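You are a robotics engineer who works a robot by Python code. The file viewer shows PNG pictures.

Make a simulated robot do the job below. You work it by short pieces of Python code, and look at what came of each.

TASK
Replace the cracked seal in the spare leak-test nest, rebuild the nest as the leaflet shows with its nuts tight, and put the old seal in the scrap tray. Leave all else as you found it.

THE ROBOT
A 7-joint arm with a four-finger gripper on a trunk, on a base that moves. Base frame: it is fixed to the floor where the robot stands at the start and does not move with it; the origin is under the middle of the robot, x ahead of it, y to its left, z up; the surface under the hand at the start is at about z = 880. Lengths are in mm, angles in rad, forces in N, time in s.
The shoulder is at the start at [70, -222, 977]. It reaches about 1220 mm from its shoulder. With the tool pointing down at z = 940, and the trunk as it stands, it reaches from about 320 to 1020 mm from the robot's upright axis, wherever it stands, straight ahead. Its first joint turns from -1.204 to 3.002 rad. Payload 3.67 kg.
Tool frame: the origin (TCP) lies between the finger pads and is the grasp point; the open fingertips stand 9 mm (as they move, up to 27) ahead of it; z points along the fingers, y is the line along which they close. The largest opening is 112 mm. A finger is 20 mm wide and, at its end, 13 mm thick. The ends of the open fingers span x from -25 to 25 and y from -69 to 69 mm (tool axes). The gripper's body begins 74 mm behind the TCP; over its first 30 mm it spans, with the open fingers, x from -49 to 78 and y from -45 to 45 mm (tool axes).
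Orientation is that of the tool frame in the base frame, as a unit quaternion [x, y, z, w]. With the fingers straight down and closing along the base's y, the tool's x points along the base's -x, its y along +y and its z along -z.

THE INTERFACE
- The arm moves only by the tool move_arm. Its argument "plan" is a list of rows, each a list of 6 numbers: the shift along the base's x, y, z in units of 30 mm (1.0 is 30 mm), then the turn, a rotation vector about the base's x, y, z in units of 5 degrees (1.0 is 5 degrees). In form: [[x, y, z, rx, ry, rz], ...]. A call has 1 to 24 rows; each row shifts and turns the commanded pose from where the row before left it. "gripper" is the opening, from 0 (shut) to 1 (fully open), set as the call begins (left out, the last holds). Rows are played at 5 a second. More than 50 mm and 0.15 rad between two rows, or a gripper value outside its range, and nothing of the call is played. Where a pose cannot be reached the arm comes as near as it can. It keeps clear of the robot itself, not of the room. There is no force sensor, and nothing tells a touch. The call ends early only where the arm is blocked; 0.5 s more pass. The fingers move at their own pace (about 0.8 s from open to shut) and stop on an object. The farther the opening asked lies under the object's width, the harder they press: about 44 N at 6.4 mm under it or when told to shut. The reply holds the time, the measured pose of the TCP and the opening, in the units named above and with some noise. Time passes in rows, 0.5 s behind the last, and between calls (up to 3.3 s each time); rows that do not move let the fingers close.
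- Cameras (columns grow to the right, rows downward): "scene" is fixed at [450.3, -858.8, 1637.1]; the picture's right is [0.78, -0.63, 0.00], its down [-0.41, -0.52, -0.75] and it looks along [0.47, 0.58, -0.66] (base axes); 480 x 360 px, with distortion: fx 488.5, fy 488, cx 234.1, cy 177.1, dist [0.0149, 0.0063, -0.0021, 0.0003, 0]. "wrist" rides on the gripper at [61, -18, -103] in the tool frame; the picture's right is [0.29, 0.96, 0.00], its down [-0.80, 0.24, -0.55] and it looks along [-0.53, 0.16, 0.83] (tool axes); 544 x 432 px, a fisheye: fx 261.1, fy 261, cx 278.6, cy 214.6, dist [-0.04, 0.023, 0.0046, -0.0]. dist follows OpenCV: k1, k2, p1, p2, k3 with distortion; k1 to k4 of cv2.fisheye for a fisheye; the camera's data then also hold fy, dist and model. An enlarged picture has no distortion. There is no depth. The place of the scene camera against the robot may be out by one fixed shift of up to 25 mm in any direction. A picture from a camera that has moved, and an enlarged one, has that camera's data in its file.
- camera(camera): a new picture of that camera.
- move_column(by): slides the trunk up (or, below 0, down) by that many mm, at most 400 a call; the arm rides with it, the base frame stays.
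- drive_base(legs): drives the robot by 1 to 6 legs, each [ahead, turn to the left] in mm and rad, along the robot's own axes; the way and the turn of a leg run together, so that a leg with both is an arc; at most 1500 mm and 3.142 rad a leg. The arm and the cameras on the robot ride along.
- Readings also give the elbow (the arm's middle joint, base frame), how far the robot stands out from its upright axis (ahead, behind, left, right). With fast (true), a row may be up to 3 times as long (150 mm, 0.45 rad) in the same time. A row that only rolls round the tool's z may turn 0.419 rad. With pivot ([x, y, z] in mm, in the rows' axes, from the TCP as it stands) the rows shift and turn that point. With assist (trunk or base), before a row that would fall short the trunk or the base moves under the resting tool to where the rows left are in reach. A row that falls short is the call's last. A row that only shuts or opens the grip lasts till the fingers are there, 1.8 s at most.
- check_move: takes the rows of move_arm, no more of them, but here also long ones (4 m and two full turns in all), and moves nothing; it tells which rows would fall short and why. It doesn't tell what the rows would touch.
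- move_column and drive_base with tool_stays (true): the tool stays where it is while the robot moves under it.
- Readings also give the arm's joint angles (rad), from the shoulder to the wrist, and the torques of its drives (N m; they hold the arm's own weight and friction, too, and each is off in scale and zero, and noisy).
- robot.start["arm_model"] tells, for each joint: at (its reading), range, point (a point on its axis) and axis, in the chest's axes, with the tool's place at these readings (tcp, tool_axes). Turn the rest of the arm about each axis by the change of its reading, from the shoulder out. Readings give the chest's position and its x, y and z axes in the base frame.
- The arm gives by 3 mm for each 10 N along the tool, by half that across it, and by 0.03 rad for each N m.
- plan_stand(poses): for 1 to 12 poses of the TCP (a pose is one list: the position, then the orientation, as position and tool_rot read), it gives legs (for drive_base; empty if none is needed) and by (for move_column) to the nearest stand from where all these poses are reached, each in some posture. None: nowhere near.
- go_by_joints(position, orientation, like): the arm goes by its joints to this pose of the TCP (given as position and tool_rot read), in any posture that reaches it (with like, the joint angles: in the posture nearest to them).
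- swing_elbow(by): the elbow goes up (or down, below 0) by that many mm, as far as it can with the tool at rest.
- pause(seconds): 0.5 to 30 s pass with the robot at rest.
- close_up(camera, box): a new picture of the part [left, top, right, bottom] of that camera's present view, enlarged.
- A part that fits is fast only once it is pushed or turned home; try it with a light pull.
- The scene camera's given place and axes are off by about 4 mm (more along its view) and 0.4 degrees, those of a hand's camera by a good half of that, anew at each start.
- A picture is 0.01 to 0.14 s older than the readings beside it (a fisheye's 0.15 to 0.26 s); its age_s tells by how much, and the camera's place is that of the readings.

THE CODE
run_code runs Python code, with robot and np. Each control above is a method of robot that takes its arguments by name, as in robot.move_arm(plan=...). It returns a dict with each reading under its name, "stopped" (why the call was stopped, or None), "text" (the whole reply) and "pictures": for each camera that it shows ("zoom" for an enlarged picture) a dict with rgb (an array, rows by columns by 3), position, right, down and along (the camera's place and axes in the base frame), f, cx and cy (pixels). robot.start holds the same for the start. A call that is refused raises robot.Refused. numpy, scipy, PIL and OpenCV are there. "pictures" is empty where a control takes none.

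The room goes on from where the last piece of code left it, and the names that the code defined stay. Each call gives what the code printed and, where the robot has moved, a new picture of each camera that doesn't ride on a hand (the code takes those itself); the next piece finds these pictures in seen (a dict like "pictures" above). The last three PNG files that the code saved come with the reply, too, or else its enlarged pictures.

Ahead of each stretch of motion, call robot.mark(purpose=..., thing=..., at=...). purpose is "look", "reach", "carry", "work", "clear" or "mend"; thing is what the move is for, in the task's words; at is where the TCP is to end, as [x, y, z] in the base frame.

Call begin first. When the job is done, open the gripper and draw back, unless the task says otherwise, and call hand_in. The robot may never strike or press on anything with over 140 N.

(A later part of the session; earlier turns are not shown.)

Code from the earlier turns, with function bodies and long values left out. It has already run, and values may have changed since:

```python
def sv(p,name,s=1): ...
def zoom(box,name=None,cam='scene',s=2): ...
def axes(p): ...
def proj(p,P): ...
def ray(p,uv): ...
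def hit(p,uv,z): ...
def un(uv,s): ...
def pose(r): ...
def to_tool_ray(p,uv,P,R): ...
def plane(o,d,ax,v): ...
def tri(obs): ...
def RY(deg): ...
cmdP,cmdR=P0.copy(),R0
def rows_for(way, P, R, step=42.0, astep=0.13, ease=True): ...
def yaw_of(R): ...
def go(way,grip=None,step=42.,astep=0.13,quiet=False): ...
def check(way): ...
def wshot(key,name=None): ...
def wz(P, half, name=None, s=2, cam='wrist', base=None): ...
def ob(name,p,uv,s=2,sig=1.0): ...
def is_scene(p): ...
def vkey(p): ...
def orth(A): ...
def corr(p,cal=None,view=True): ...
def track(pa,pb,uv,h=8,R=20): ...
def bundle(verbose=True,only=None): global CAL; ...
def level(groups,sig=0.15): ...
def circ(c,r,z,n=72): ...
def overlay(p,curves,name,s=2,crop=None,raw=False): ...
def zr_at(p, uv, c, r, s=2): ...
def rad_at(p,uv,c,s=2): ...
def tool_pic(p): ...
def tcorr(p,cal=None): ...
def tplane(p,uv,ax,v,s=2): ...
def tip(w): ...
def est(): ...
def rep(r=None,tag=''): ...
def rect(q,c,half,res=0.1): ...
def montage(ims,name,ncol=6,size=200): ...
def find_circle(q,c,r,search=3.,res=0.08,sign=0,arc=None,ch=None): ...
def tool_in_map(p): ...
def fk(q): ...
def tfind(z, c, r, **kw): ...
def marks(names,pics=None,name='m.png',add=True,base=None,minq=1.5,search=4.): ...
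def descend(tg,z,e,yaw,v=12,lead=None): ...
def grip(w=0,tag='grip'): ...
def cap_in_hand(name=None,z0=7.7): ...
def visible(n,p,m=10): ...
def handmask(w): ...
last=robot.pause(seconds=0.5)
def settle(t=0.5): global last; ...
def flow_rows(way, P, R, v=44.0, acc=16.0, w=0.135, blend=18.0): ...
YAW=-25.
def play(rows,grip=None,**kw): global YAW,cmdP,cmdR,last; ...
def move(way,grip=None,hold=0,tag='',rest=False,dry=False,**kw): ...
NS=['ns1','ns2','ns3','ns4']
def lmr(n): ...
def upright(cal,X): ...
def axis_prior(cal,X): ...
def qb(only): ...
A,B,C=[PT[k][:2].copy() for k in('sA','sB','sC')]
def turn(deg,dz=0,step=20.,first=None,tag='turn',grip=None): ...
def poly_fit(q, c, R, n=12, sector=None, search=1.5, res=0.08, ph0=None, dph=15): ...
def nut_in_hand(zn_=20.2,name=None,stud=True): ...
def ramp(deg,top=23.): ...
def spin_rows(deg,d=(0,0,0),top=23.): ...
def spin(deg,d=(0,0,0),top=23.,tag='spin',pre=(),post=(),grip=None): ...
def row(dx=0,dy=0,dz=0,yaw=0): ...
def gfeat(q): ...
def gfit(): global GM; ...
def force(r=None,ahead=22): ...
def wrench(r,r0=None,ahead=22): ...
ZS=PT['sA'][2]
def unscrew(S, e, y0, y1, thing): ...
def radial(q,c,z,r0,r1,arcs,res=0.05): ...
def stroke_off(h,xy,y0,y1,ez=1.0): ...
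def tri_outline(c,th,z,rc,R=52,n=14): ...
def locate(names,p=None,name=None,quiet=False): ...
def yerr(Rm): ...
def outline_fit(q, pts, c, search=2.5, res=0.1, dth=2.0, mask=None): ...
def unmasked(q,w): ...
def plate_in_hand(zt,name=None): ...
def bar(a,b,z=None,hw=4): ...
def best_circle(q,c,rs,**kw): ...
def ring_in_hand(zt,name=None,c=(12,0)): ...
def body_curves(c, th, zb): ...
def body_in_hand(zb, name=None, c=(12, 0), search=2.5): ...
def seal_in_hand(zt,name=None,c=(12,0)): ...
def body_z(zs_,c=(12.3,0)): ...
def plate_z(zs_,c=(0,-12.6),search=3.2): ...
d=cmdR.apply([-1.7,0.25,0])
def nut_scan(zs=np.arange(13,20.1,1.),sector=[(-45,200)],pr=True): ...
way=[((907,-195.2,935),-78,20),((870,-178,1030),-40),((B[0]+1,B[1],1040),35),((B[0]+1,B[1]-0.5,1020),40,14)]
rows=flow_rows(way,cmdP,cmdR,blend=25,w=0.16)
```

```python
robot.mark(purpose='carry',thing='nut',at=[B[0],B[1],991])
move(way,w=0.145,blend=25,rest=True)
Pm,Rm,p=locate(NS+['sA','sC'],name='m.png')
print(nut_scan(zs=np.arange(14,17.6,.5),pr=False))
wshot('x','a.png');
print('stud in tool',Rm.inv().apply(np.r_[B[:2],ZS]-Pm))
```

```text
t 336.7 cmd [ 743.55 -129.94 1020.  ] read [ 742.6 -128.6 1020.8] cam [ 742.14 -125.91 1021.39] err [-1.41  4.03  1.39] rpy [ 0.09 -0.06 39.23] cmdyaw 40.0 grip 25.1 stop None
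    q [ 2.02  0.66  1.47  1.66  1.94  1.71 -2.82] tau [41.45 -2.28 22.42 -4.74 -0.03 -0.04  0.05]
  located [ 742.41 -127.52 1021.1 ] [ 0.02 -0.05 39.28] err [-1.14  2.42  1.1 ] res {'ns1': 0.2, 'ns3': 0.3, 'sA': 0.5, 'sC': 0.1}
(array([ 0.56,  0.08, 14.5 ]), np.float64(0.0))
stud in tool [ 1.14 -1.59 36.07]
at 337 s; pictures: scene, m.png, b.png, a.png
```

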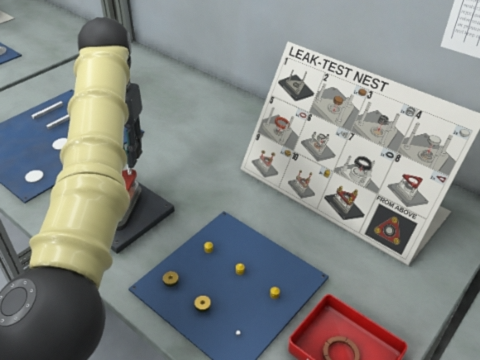

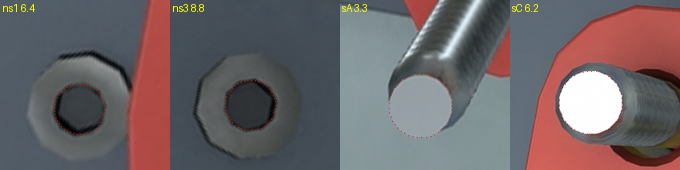

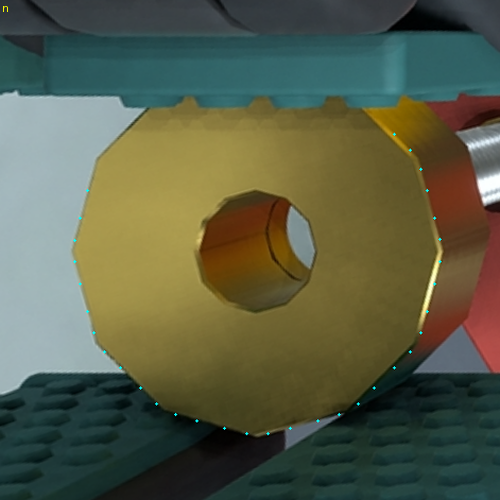

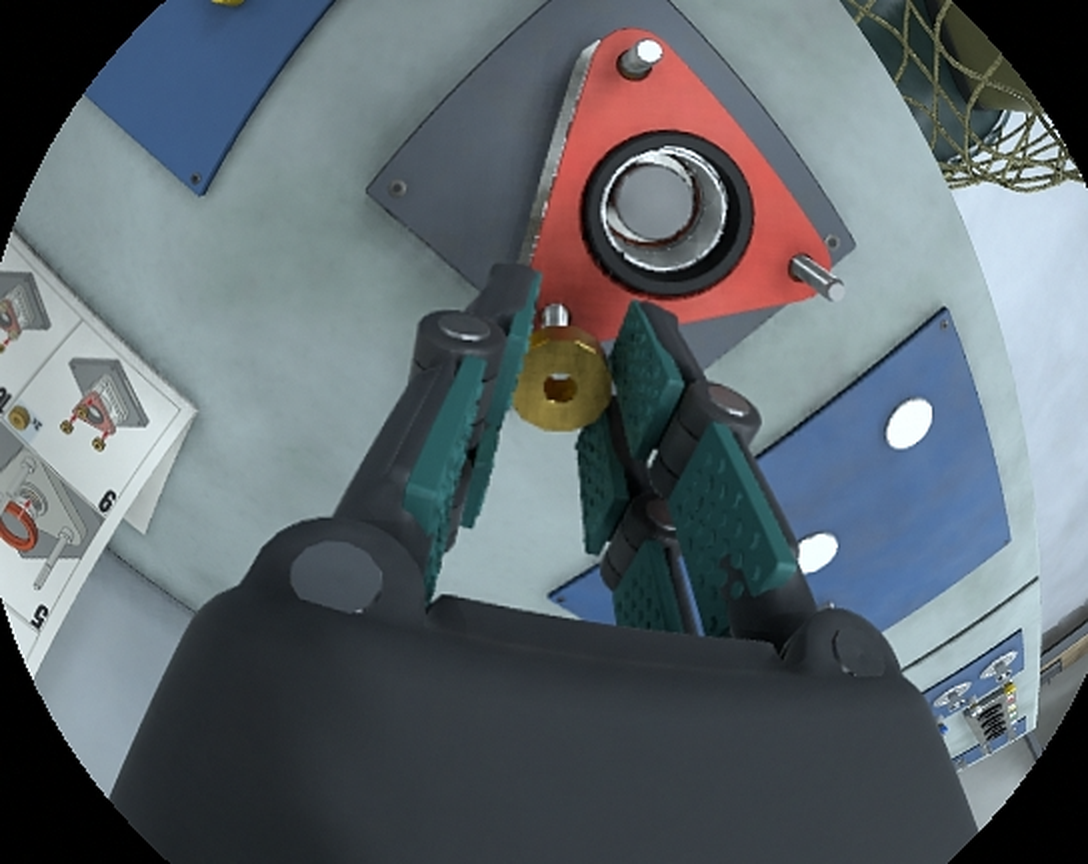

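```python
def align(S,Xn,Pm,Rm,z):
    # command position that puts the held thing's axis (Xn, tool frame) on S, TCP at height z
    off=Rm.apply([Xn[0],Xn[1],Xn[2]+10])
    return np.r_[S[:2]-off[:2],z]-(Pm-cmdP)
Xn=np.array([0.2,0.2,15.1])
tg=align(B,Xn,Pm,Rm,1015.5); print(tg)
move([(tg,YAW,6)],rest=True)
Pm,Rm,p=locate(NS+['sA','sC'])
print('stud in tool',Rm.inv().apply(np.r_[B[:2],ZS]-Pm),force())
z=zoom([225,110,345,230],'a.png','wrist')
```

```text
[ 743.95 -131.91 1014.4 ]
 t 337.9 cmd [ 743.95 -131.91 1014.4 ] read [ 744.4 -129.2 1015.7] cam [ 741.31 -128.58 1015.56] err [-2.64  3.33  1.16] rpy [ 0.09 -0.03 39.32] cmdyaw 40.0 grip 25.1 stop None
    q [ 2.01  0.66  1.47  1.67  1.94  1.71 -2.82] tau [41.46 -1.96 23.   -4.25  0.02 -0.11  0.12]
  located [ 742.37 -129.35 1015.87] [ 0.04 -0.05 39.28] err [-1.58  2.56  1.47] res {'ns1': 0.5, 'ns3': 0.4, 'sA': 0.5, 'sC': 0.3}
stud in tool [-0.05 -0.2  30.85] [ 0.1  -0.21 -0.22  0.1 ]
at 338 s; pictures: scene, a.png
```

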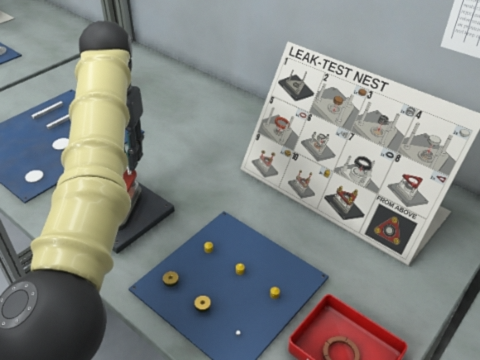

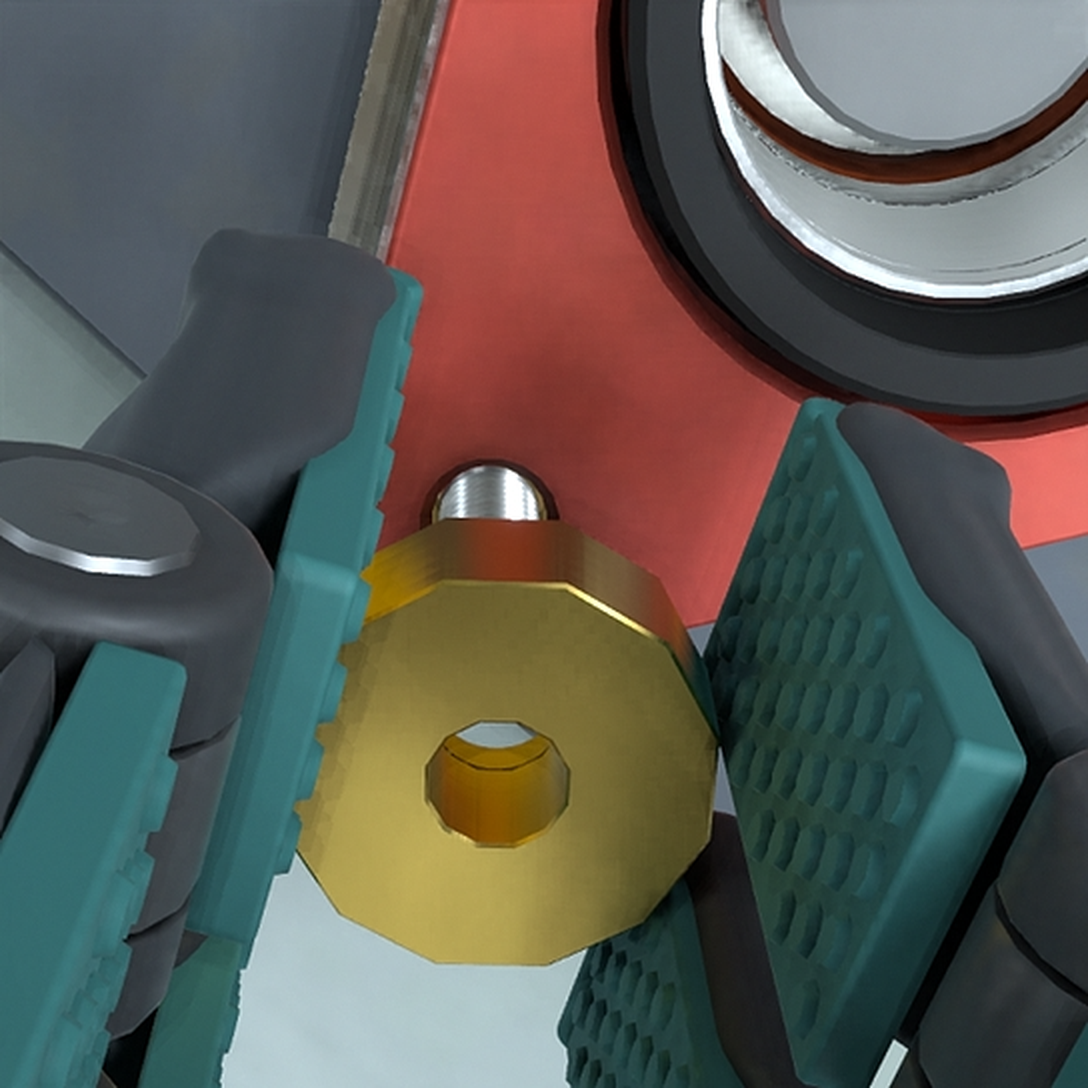

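```python
tg=align(B,Xn,Pm,Rm,1011); tg[:2]=0.5*(tg[:2]+cmdP[:2])
move([(tg,YAW,6)])
F=force(); print(F)
if abs(F[2])<3.5 and last['position'][2]-cmdP[2]<2.4:
    move([(np.r_[tg[:2],991.0],YAW,9)],rest=True); print(force())
    Pm,Rm,p=locate(NS+['sA','sC'])
    print('stud in tool',Rm.inv().apply(np.r_[B[:2],ZS]-Pm))
    print(nut_in_hand(15.1,'b.png'))
z=zoom([225,110,345,230],'a.png','wrist')
```

```text
t 338.3 cmd [ 744.18 -131.98 1009.53] read [ 743.3 -131.8 1012.6] cam [ 741.9  -130.72 1010.49] err [-2.28  1.27  0.96] rpy [ 0.07 -0.06 39.41] cmdyaw 40.0 grip 25.1 stop None
    q [ 2.01  0.67  1.47  1.67  1.93  1.7  -2.82] tau [39.43 -1.97 22.35 -4.04  0.05  0.32  0.07]
[1.09 1.05 1.88 0.04]
at 338 s; pictures: scene, a.png
```

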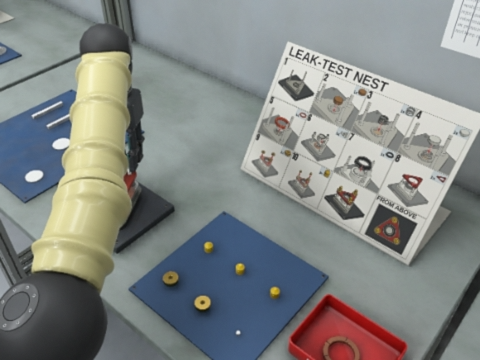

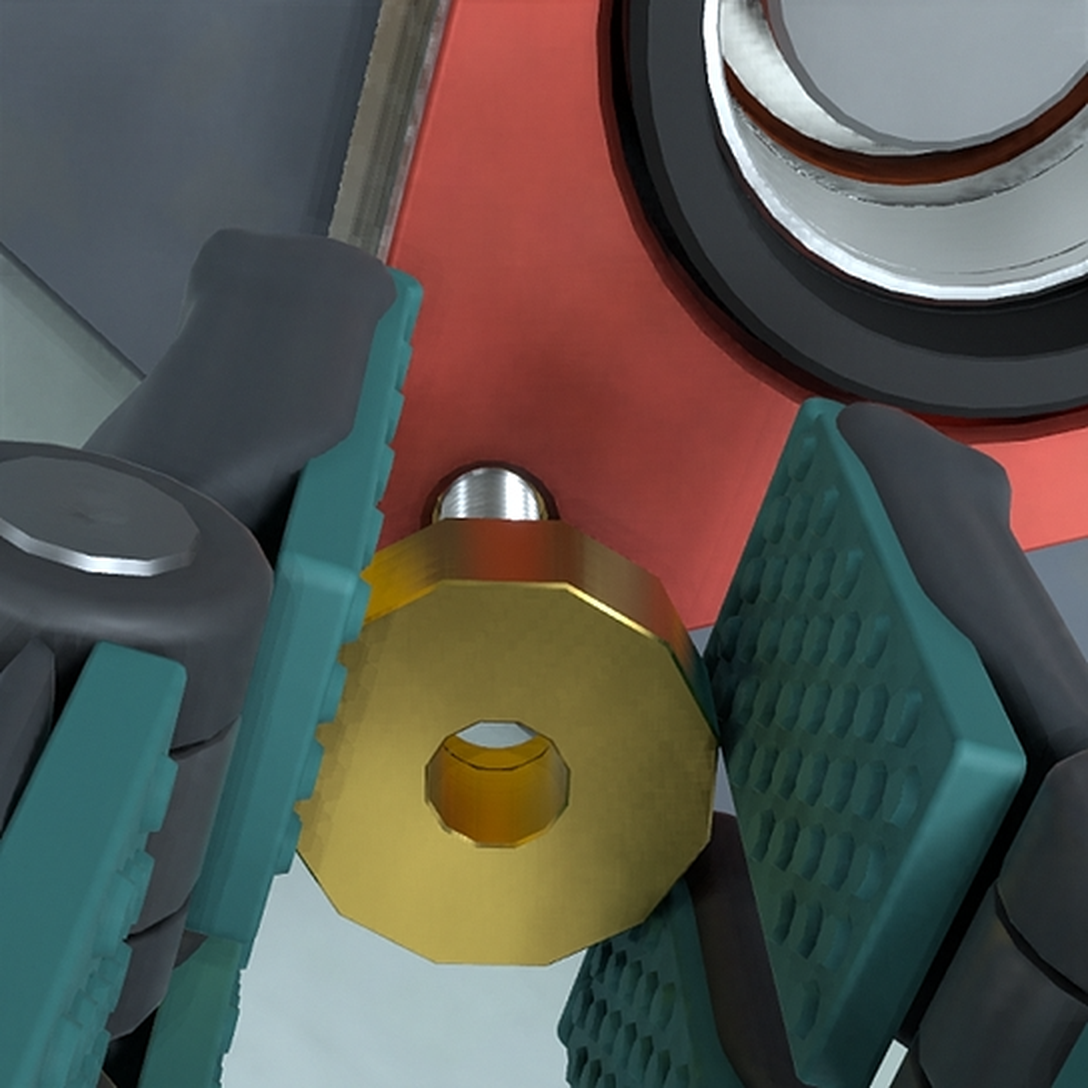

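```python
settle(); print(last['position'],force())
Pm,Rm,p=locate(NS+['sA','sC'])
print('stud in tool',Rm.inv().apply(np.r_[B[:2],ZS]-Pm))
z=zoom([225,110,345,230],'a.png','wrist')
```

```text
[743.2, -131.8, 1012.6] [1.59 1.49 1.34 0.03]
  located [ 742.32 -130.06 1012.04] [ 0.   -0.16 39.3 ] err [-1.86  1.93  2.51] res {'ns1': 0.5, 'ns3': 0.6, 'sA': 0.6, 'sC': 0.8}
stud in tool [-0.49  0.34 27.02]
at 339 s; pictures: scene, a.png
```

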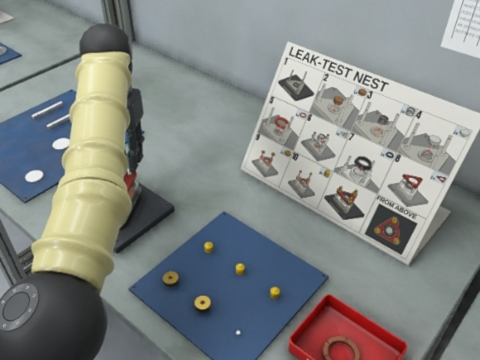

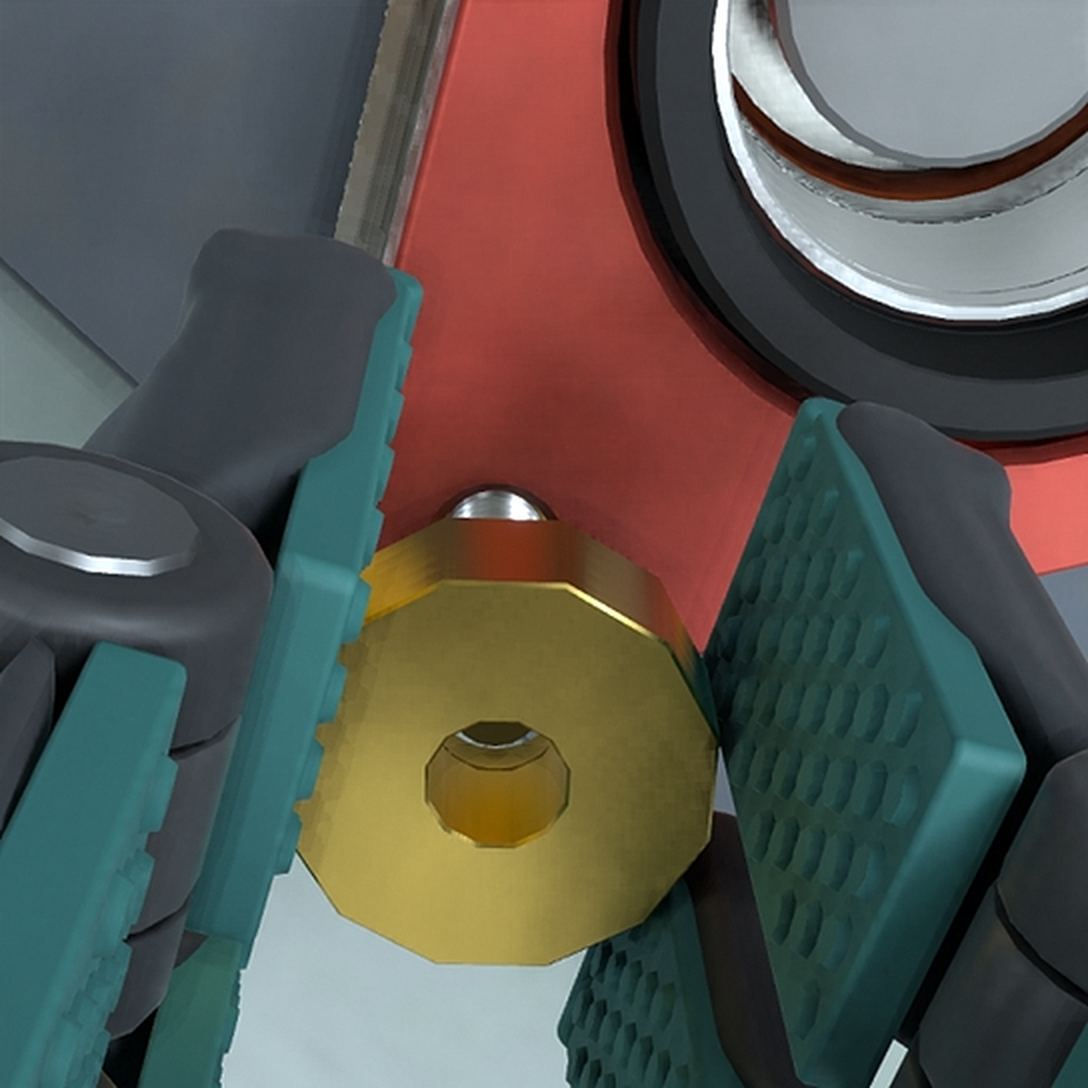

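```python
move([(cmdP+[0.5,0.8,-3.0],YAW,5)],rest=True); print(force())
Pm,Rm,p=locate(NS+['sA','sC'])
print('stud in tool',Rm.inv().apply(np.r_[B[:2],ZS]-Pm))
z=zoom([225,110,345,230],'a.png','wrist')
```

```text
t 339.9 cmd [ 744.68 -131.18 1006.53] read [ 744.2 -130.6 1008.5] cam [ 742.54 -129.37 1008.36] err [-2.14  1.81  1.83] rpy [ 0.06 -0.13 39.38] cmdyaw 40.0 grip 25.1 stop None
    q [ 2.    0.67  1.46  1.67  1.93  1.7  -2.81] tau [41.68 -1.9  22.59 -4.97  0.11  0.22 -0.01]
[ 0.77  0.87 -0.53 -0.02]
  located [ 742.56 -129.54 1007.95] [ 0.03 -0.1  39.3 ] err [-2.13  1.65  1.42] res {'ns1': 0.9, 'ns3': 0.8, 'sA': 1.2, 'sC': 0.9}
stud in tool [-0.01  0.07 22.93]
at 340 s; pictures: scene, a.png
```

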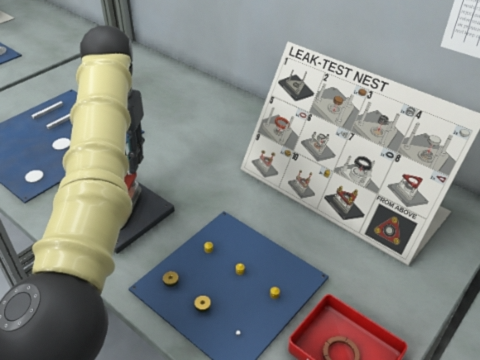

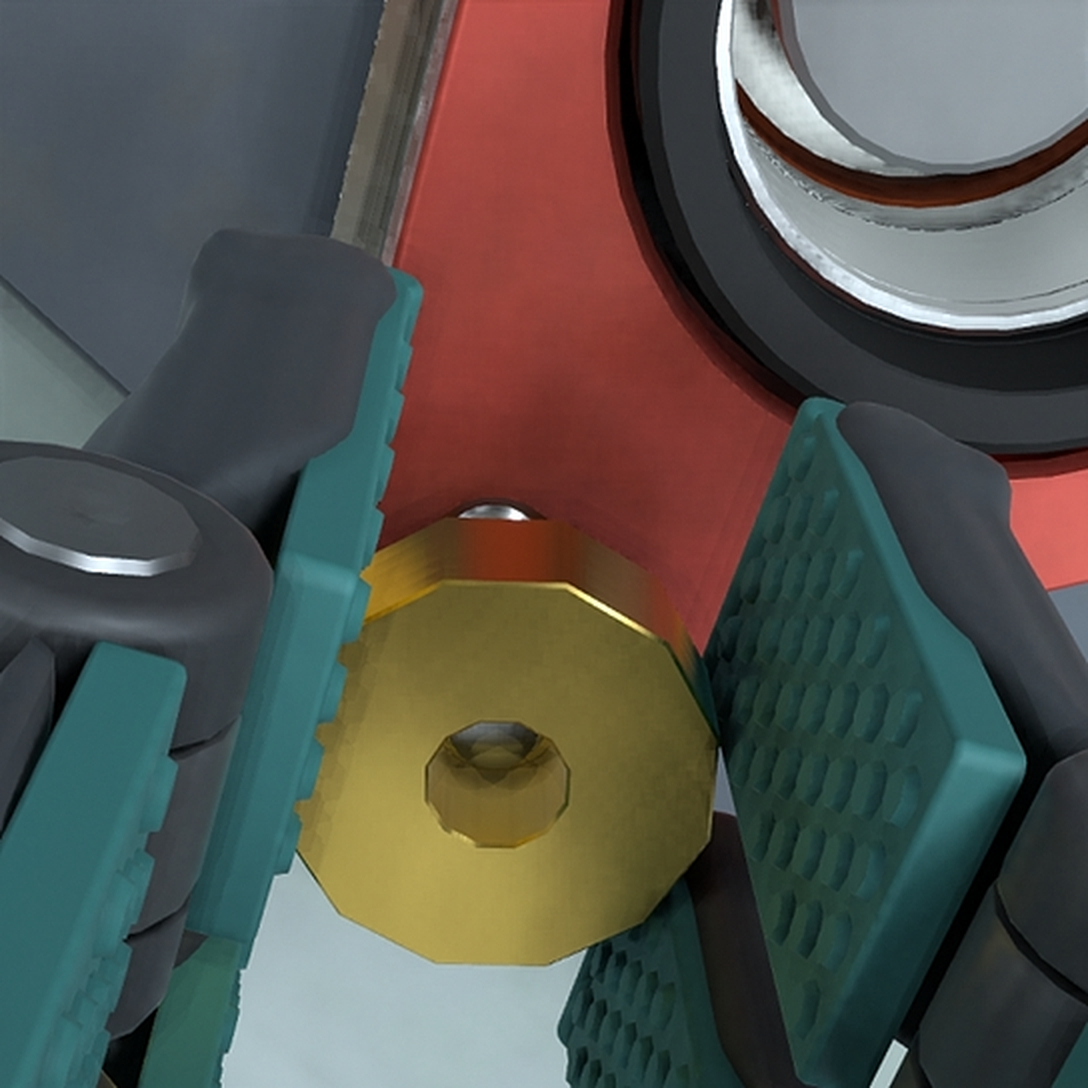

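```python
move([(np.r_[cmdP[:2]+[0.2,0.3],988.3],YAW,8)],rest=True); print(force())
Pm,Rm,p=locate(NS+['sA','sC'])
print('stud in tool',Rm.inv().apply(np.r_[B[:2],ZS]-Pm))
print(nut_in_hand(15.1,'b.png'))
z=zoom([225,110,345,230],'a.png','wrist')
```

```text
t 341.2 cmd [ 744.88 -130.88  988.3 ] read [ 743.8 -130.3  991.1] cam [ 743.05 -130.    991.26] err [-1.83  0.89  2.96] rpy [ 0.05 -0.13 39.37] cmdyaw 40.0 grip 25.1 stop None
    q [ 1.99  0.67  1.45  1.69  1.91  1.68 -2.81] tau [40.58 -1.05 22.48 -4.62  0.01  0.56  0.08]
[1.28 2.13 0.57 0.06]
  located [ 743.01 -129.22  990.25] [-0.07 -0.19 39.28] err [-1.87  1.67  1.95] res {'ns1': 0.4, 'ns3': 0.2, 'sA': 0.4, 'sC': 0.6}
stud in tool [0.52 0.13 5.23]
  nut in hand [ 0.22  0.22 15.1 ] phase 0 q 3.7 stud over nut 9.3 (q 2.9)
(array([ 0.22,  0.22, 15.1 ]), np.float64(0.0), np.float64(9.285333696269793))
at 341 s; pictures: scene, b.png, a.png
```

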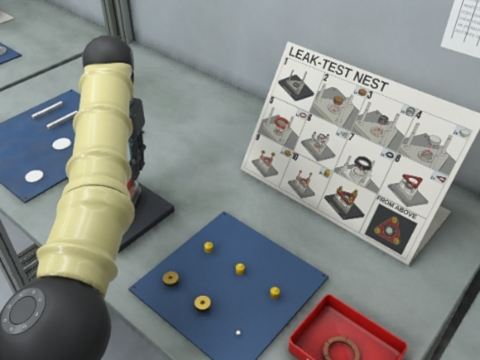

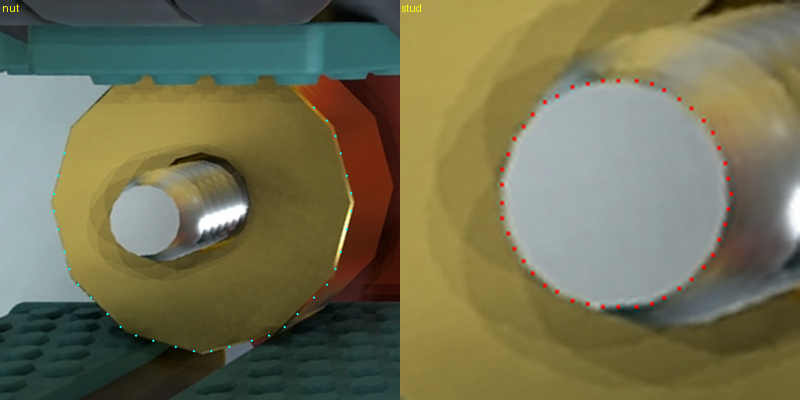

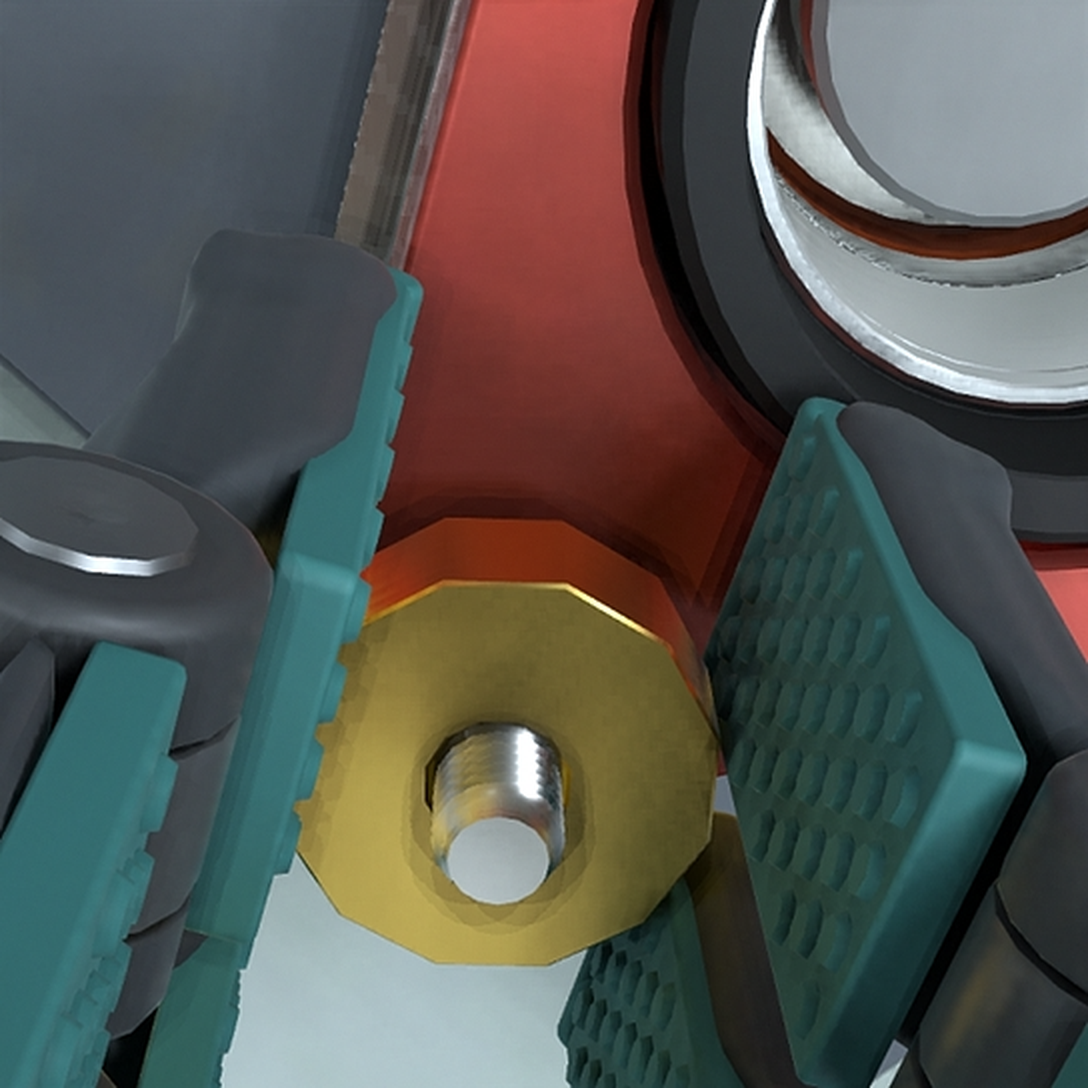

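```python
robot.mark(purpose='work',thing='nut',at=[B[0],B[1],989])
F=spin(-275-YAW,d=(-1.0,0.3,-2.0),top=21)
settle(); print(force(), last['grip_width'])
Pm,Rm,p=locate(NS+['sA','sC'])
print('stud in tool',Rm.inv().apply(np.r_[B[:2],ZS]-Pm))
print(nut_in_hand(15.1,'b.png'))
z=zoom([225,110,345,230],'a.png','wrist')
```

```text
spin t 344.9 cmd [ 743.88 -130.58  986.3 ] read [ 743.9 -130.1  990.3] cam [ 742.74 -128.34  988.65] err [-1.14  2.25  2.35] rpy [-0.13 -0.17 83.9 ] cmdyaw 85.0 grip 25.1 stop None
    q [2.5  0.42 0.68 1.69 2.41 1.22 2.4 ] tau [34.1  -2.85 14.99 -8.52  0.41  0.46  0.15]
    wrench [2.83 0.04 4.64 0.11] yaw lag -1.10 YAW -275.0
[2.65 0.11 3.69 0.05] 25.1
  dropped ns1 48.2
  located [ 742.76 -128.88  989.12] [-0.14 -0.06 83.89] err [-1.12  1.71  2.82] res {'ns2': 0.6, 'ns3': 0.1, 'sC': 0.6}
stud in tool [0.59 0.17 4.1 ]
  nut in hand [ 0.3   0.22 15.1 ] phase 0 q 3.9 stud over nut 10.8 (q 3.1)
(array([ 0.3 ,  0.22, 15.1 ]), np.float64(0.0), np.float64(10.845353618949735))
at 345 s; pictures: scene, b.png, a.png
```

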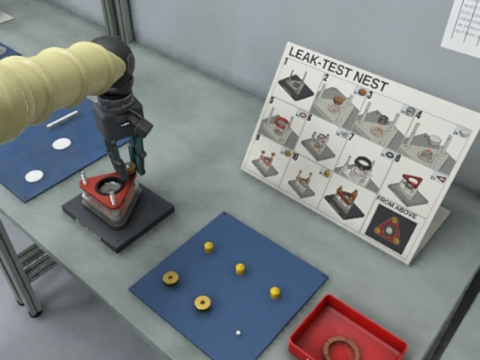

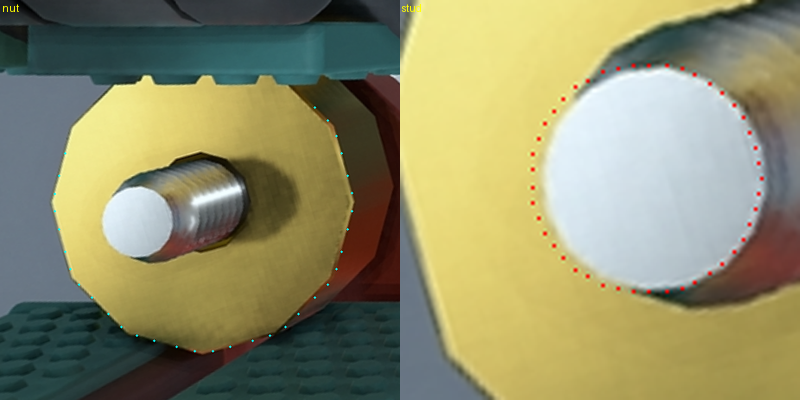

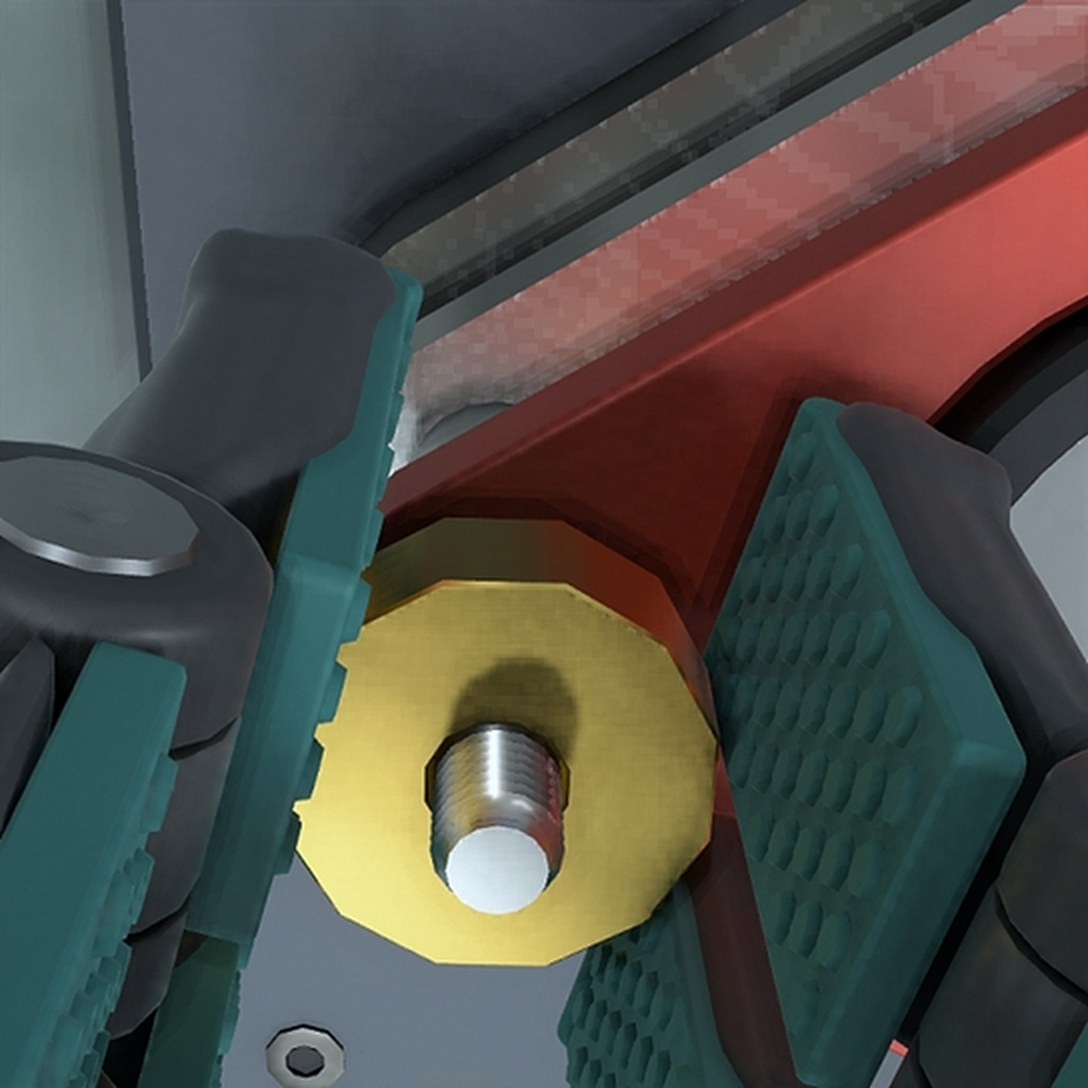

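```python
def stroke_on(h,xy,y0,y1,ez=1.3,gw=20,top=21,dz=None):
    drop=1.25*abs(y1-y0)/360; zt=max(988.4+drop,ZS-h+16); zn_=zt-(ZS-h); d=np.r_[xy,zt-ez]-cmdP
    play([row(*d),row()]+spin_rows(y0-YAW),38)
    if last['stopped']: raise RuntimeError(last['text'])
    Pg=np.array(last['position'])
    r=play([row()]+spin_rows(y1-YAW,(0,0,-(drop+0.3) if dz is None else dz),top),gw,fast=True)
    if r['stopped']: raise RuntimeError(r['text'])
    F=force(); print('t',r['time_s'],'at grip',Pg,'end',r['position'],'cmd',cmdP,'F',F,'w',r['grip_width'],'zn',round(zn_,1),'tau7',r['joint torques'][6],'lag %.1f'%((yaw_of(pose(r)[1])[2]-YAW+180)%360-180))
    X,ph,h2=nut_in_hand(zn_,'b.png')
    return h2,F,zn_,X
xyB=np.array([743.6,-130.8])
h,F,zn_,X=stroke_on(10.8,xyB,40,-275)
if abs(F[3])<0.3 and 11.2<h<12.8:
    h,F,zn_,X=stroke_on(11.9,xyB,40,-275)
z=zoom([225,110,345,230],'a.png','wrist')
```

```text
t 353.2 at grip [ 742.2 -129.9  990.8] end [744.2, -130.2, 987.8] cmd [ 743.6  -130.8   987.53] F [ 2.45  0.08  0.74 -0.03] w 25.5 zn 16.0 tau7 0.02 lag -1.2
  nut in hand [-0.34  0.06 16.  ] phase 14 q 3.7 stud over nut 11.6 (q 3.3)
t 361.5 at grip [ 742.8 -130.1  989.6] end [744.3, -130.2, 987.7] cmd [ 743.6 -130.8  986.8] F [ 4.64  2.86 -0.11 -0.02] w 25.1 zn 16.4 tau7 0.01 lag -0.8
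  nut in hand [-0.18  0.3  16.37] phase 0 q 3.8 stud over nut 12.9 (q 3.0)
at 361 s; pictures: scene, b.png, a.png
```

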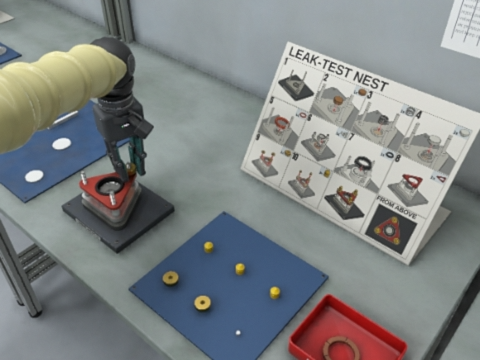

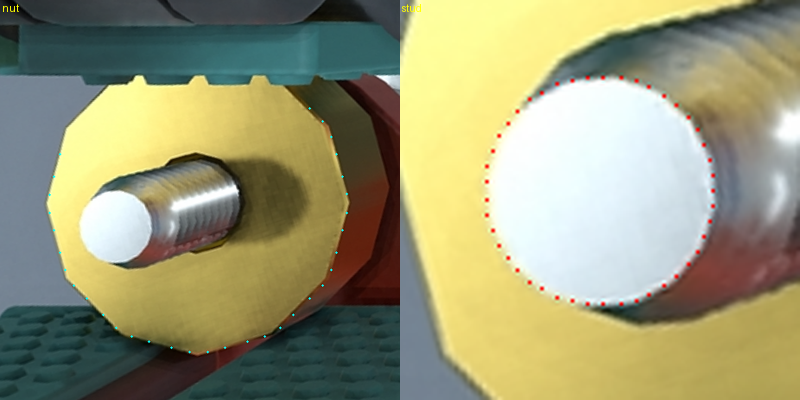

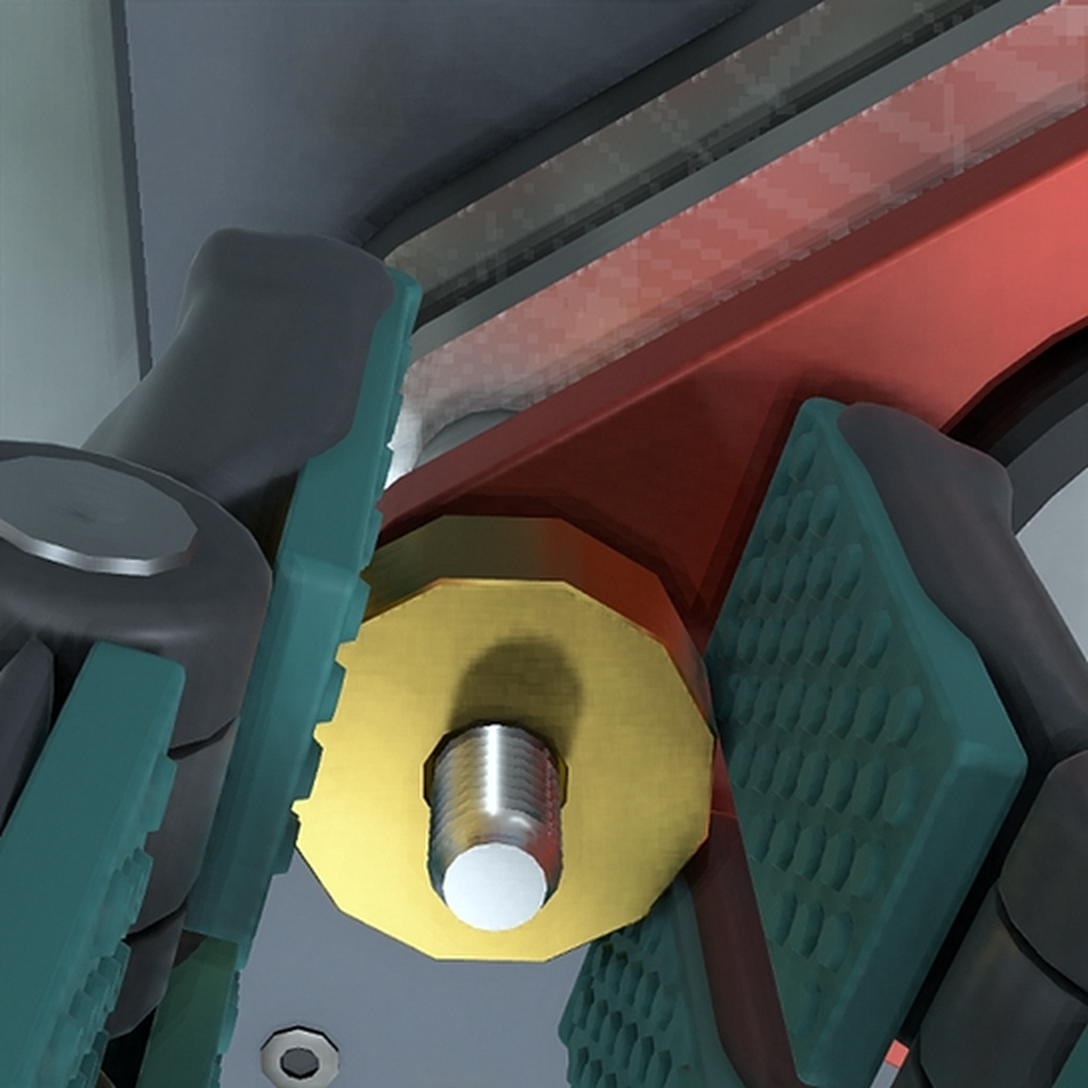

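```python
zoom([240,130,320,205],'a.png'); zoom([310,165,425,255],'b.png'); zoom([255,40,455,185],'c.png');
```

```text
at 361 s; pictures: a.png, b.png, c.png
```

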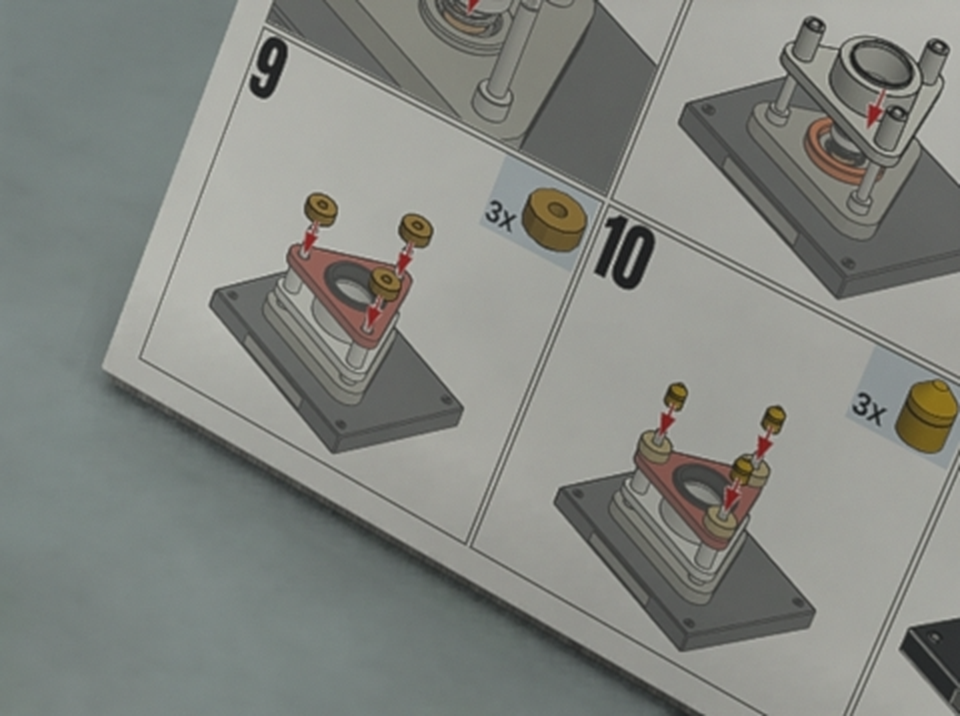

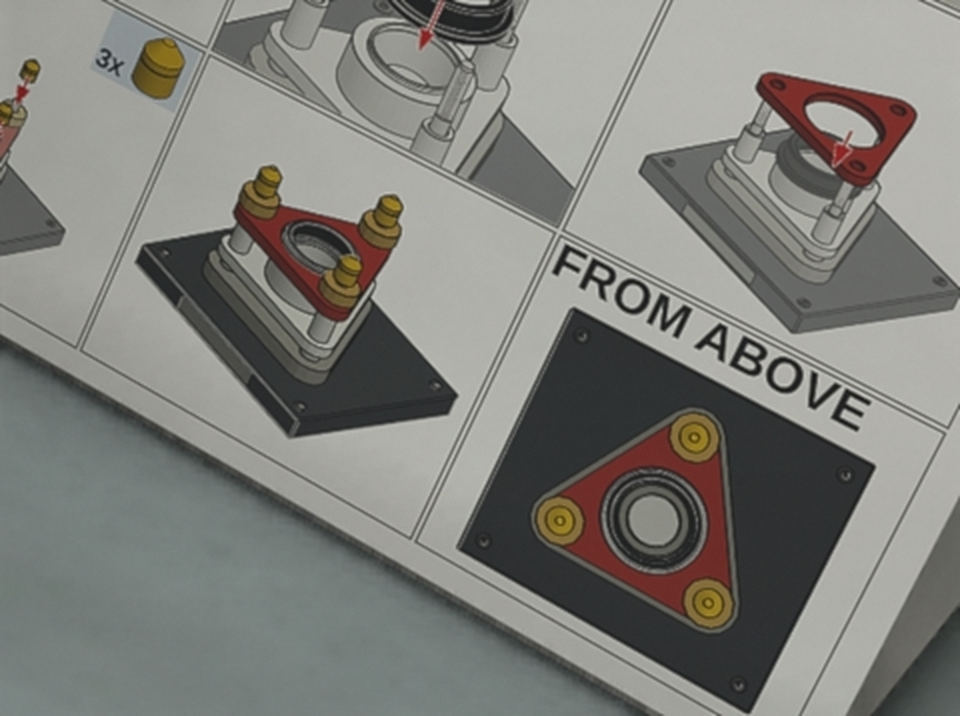

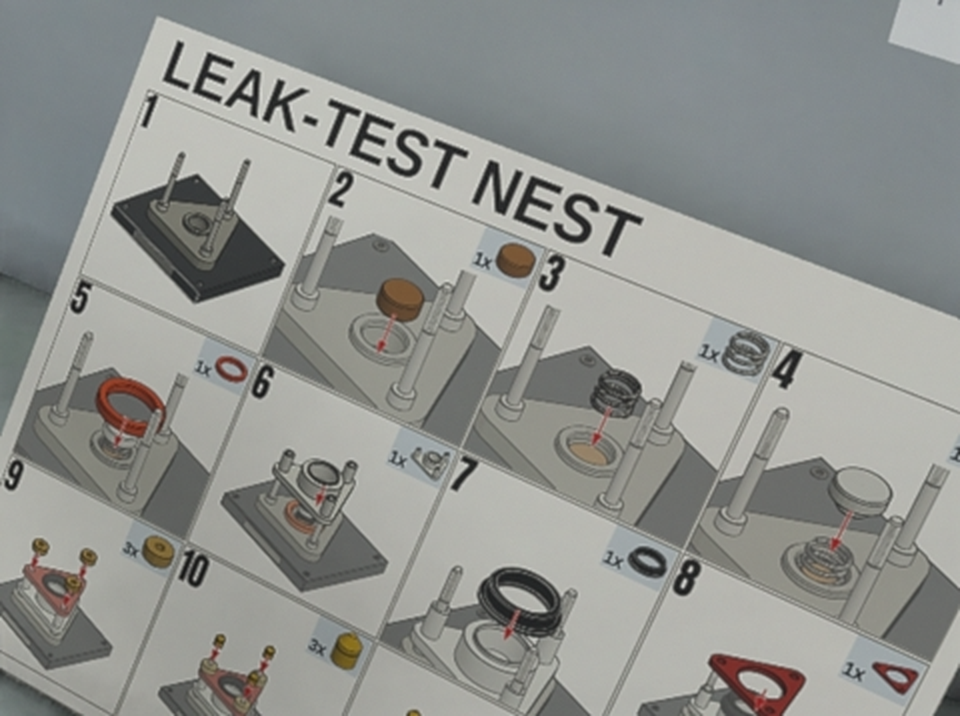

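```python
xyB=np.array([744.0,-130.6])
h,F,zn_,X=stroke_on(13.0,xyB,40,-200)
def more(deg,zn_,dz=None,top=15):
    r=play(spin_rows(deg,(0,0,deg/360*1.25 if dz is None else dz),top),fast=True)
    if r['stopped']: print(r['text'])
    F=force(); print('t',r['time_s'],'YAW %.1f'%YAW,'pos',r['position'],'F',F,'w',r['grip_width'],'tau7',r['joint torques'][6],'lag %.1f'%((yaw_of(pose(r)[1])[2]-YAW+180)%360-180))
    X,ph,h=nut_in_hand(zn_,'b.png'); return h,F,ph
if abs(F[3])<0.25:
    h,F,ph=more(-75,zn_,top=21)
z=zoom([225,110,345,230],'a.png','wrist')
```

```text
t 368.8 at grip [ 742.6 -130.1  989.3] end [744.3, -130.4, 987.7] cmd [ 744.  -130.6  986.8] F [7.11 0.57 0.75 0.04] w 25.9 zn 17.2 tau7 0.06 lag -0.7
  nut in hand [-0.34 -0.02 17.21] phase 14 q 3.5 stud over nut 13.2 (q 3.1)
t 370.2 YAW -275.0 pos [743.8, -130.7, 987.5] F [ 2.28 -0.82  0.56  0.02] w 25.9 tau7 0.04 lag -0.8
  nut in hand [-0.18  0.14 17.21] phase 15 q 3.7 stud over nut 13.9 (q 2.8)
at 370 s; pictures: scene, b.png, a.png
```

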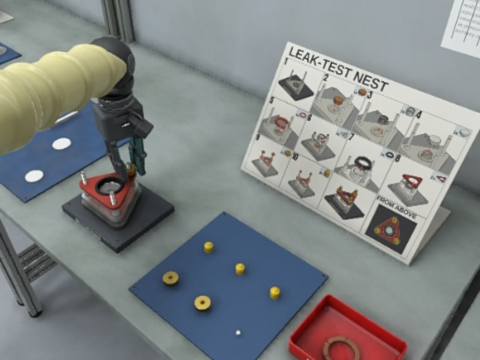

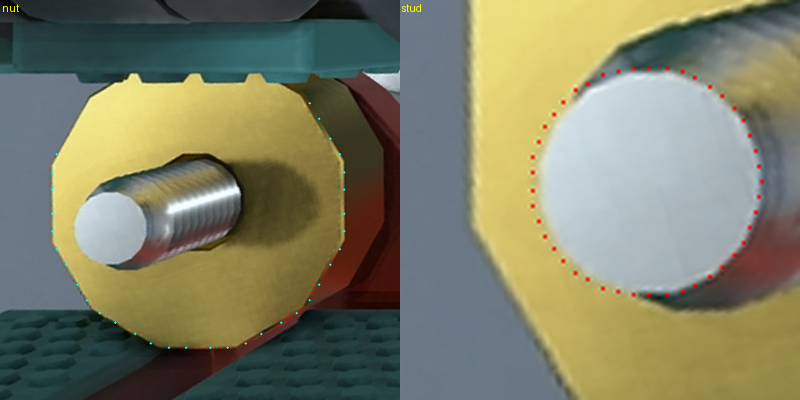

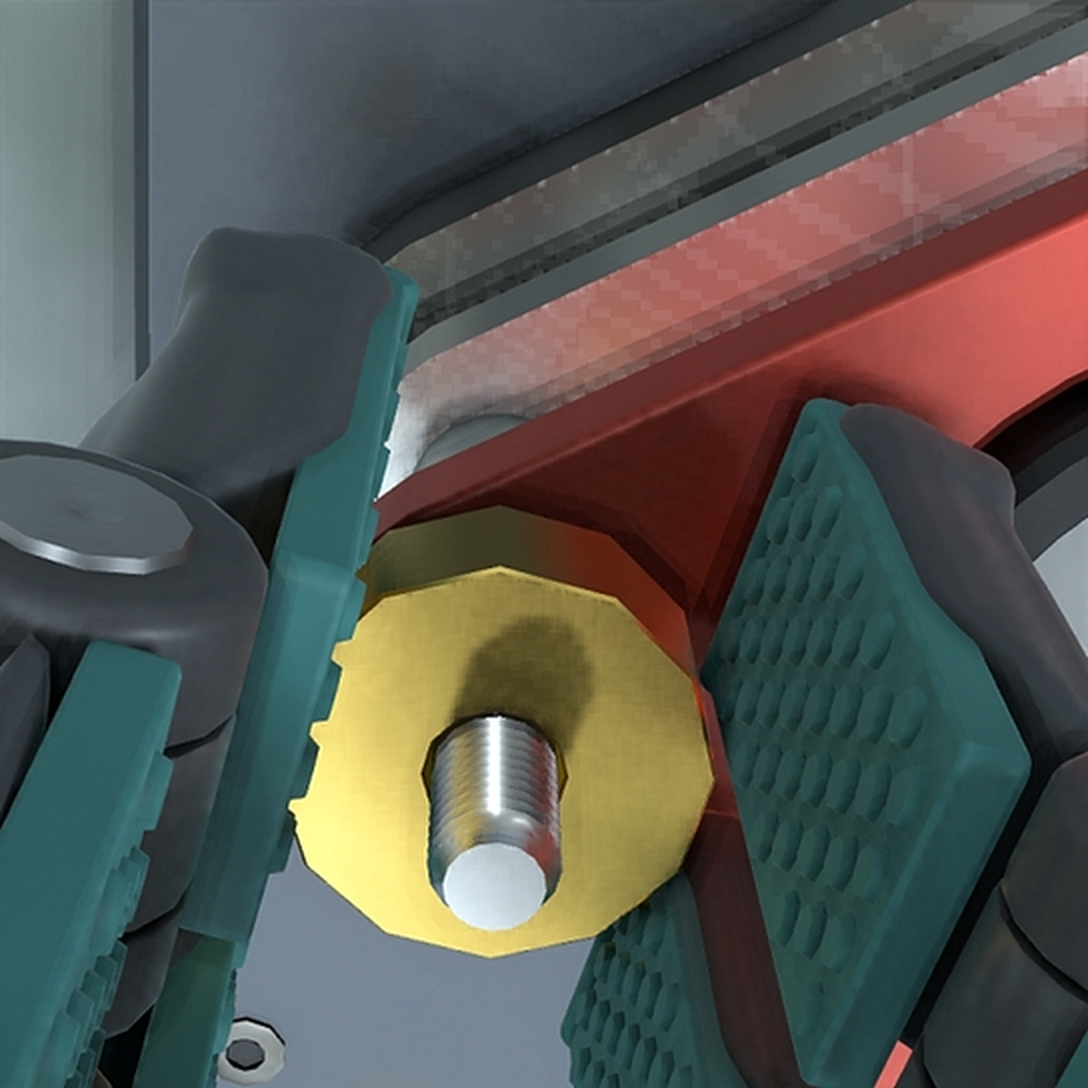

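```python
h,F,zn_,X=stroke_on(14.0,xyB,40,-80)
while abs(F[3])<0.3 and YAW>-240:
    h,F,ph=more(-30,zn_)
    if abs((ph+15)%30-15)>4: break
z=zoom([225,110,345,230],'a.png','wrist')
```

```text
t 376.2 at grip [ 743.4 -130.8  987.9] end [743.9, -130.5, 988.0] cmd [ 744.  -130.6  986.8] F [ 4.14  1.76  1.17 -0.03] w 25.6 zn 17.8 tau7 -0.01 lag -0.8
  nut in hand [ 0.14  0.3  17.79] phase 25 q 3.5 stud over nut 14.3 (q 3.0)
t 377.0 YAW -110.0 pos [744.1, -130.6, 988.0] F [4.38 2.49 0.72 0.01] w 25.6 tau7 0.04 lag -0.9
  nut in hand [ 0.3   0.22 17.79] phase 26 q 3.2 stud over nut 14.2 (q 2.3)
t 377.7 YAW -140.0 pos [744.0, -130.8, 988.1] F [7.27 0.18 2.82 0.05] w 25.6 tau7 0.03 lag -0.5
  nut in hand [ 0.54  0.14 17.79] phase 26 q 3.1 stud over nut 14.3 (q 2.2)
t 378.5 YAW -170.0 pos [744.1, -130.7, 988.1] F [3.51 2.24 3.65 0.44] w 25.6 tau7 0.47 lag -0.2
  nut in hand [ 0.62 -0.02 17.79] phase 25 q 3.4 stud over nut 14.4 (q 2.3)
at 378 s; pictures: scene, b.png, a.png
```

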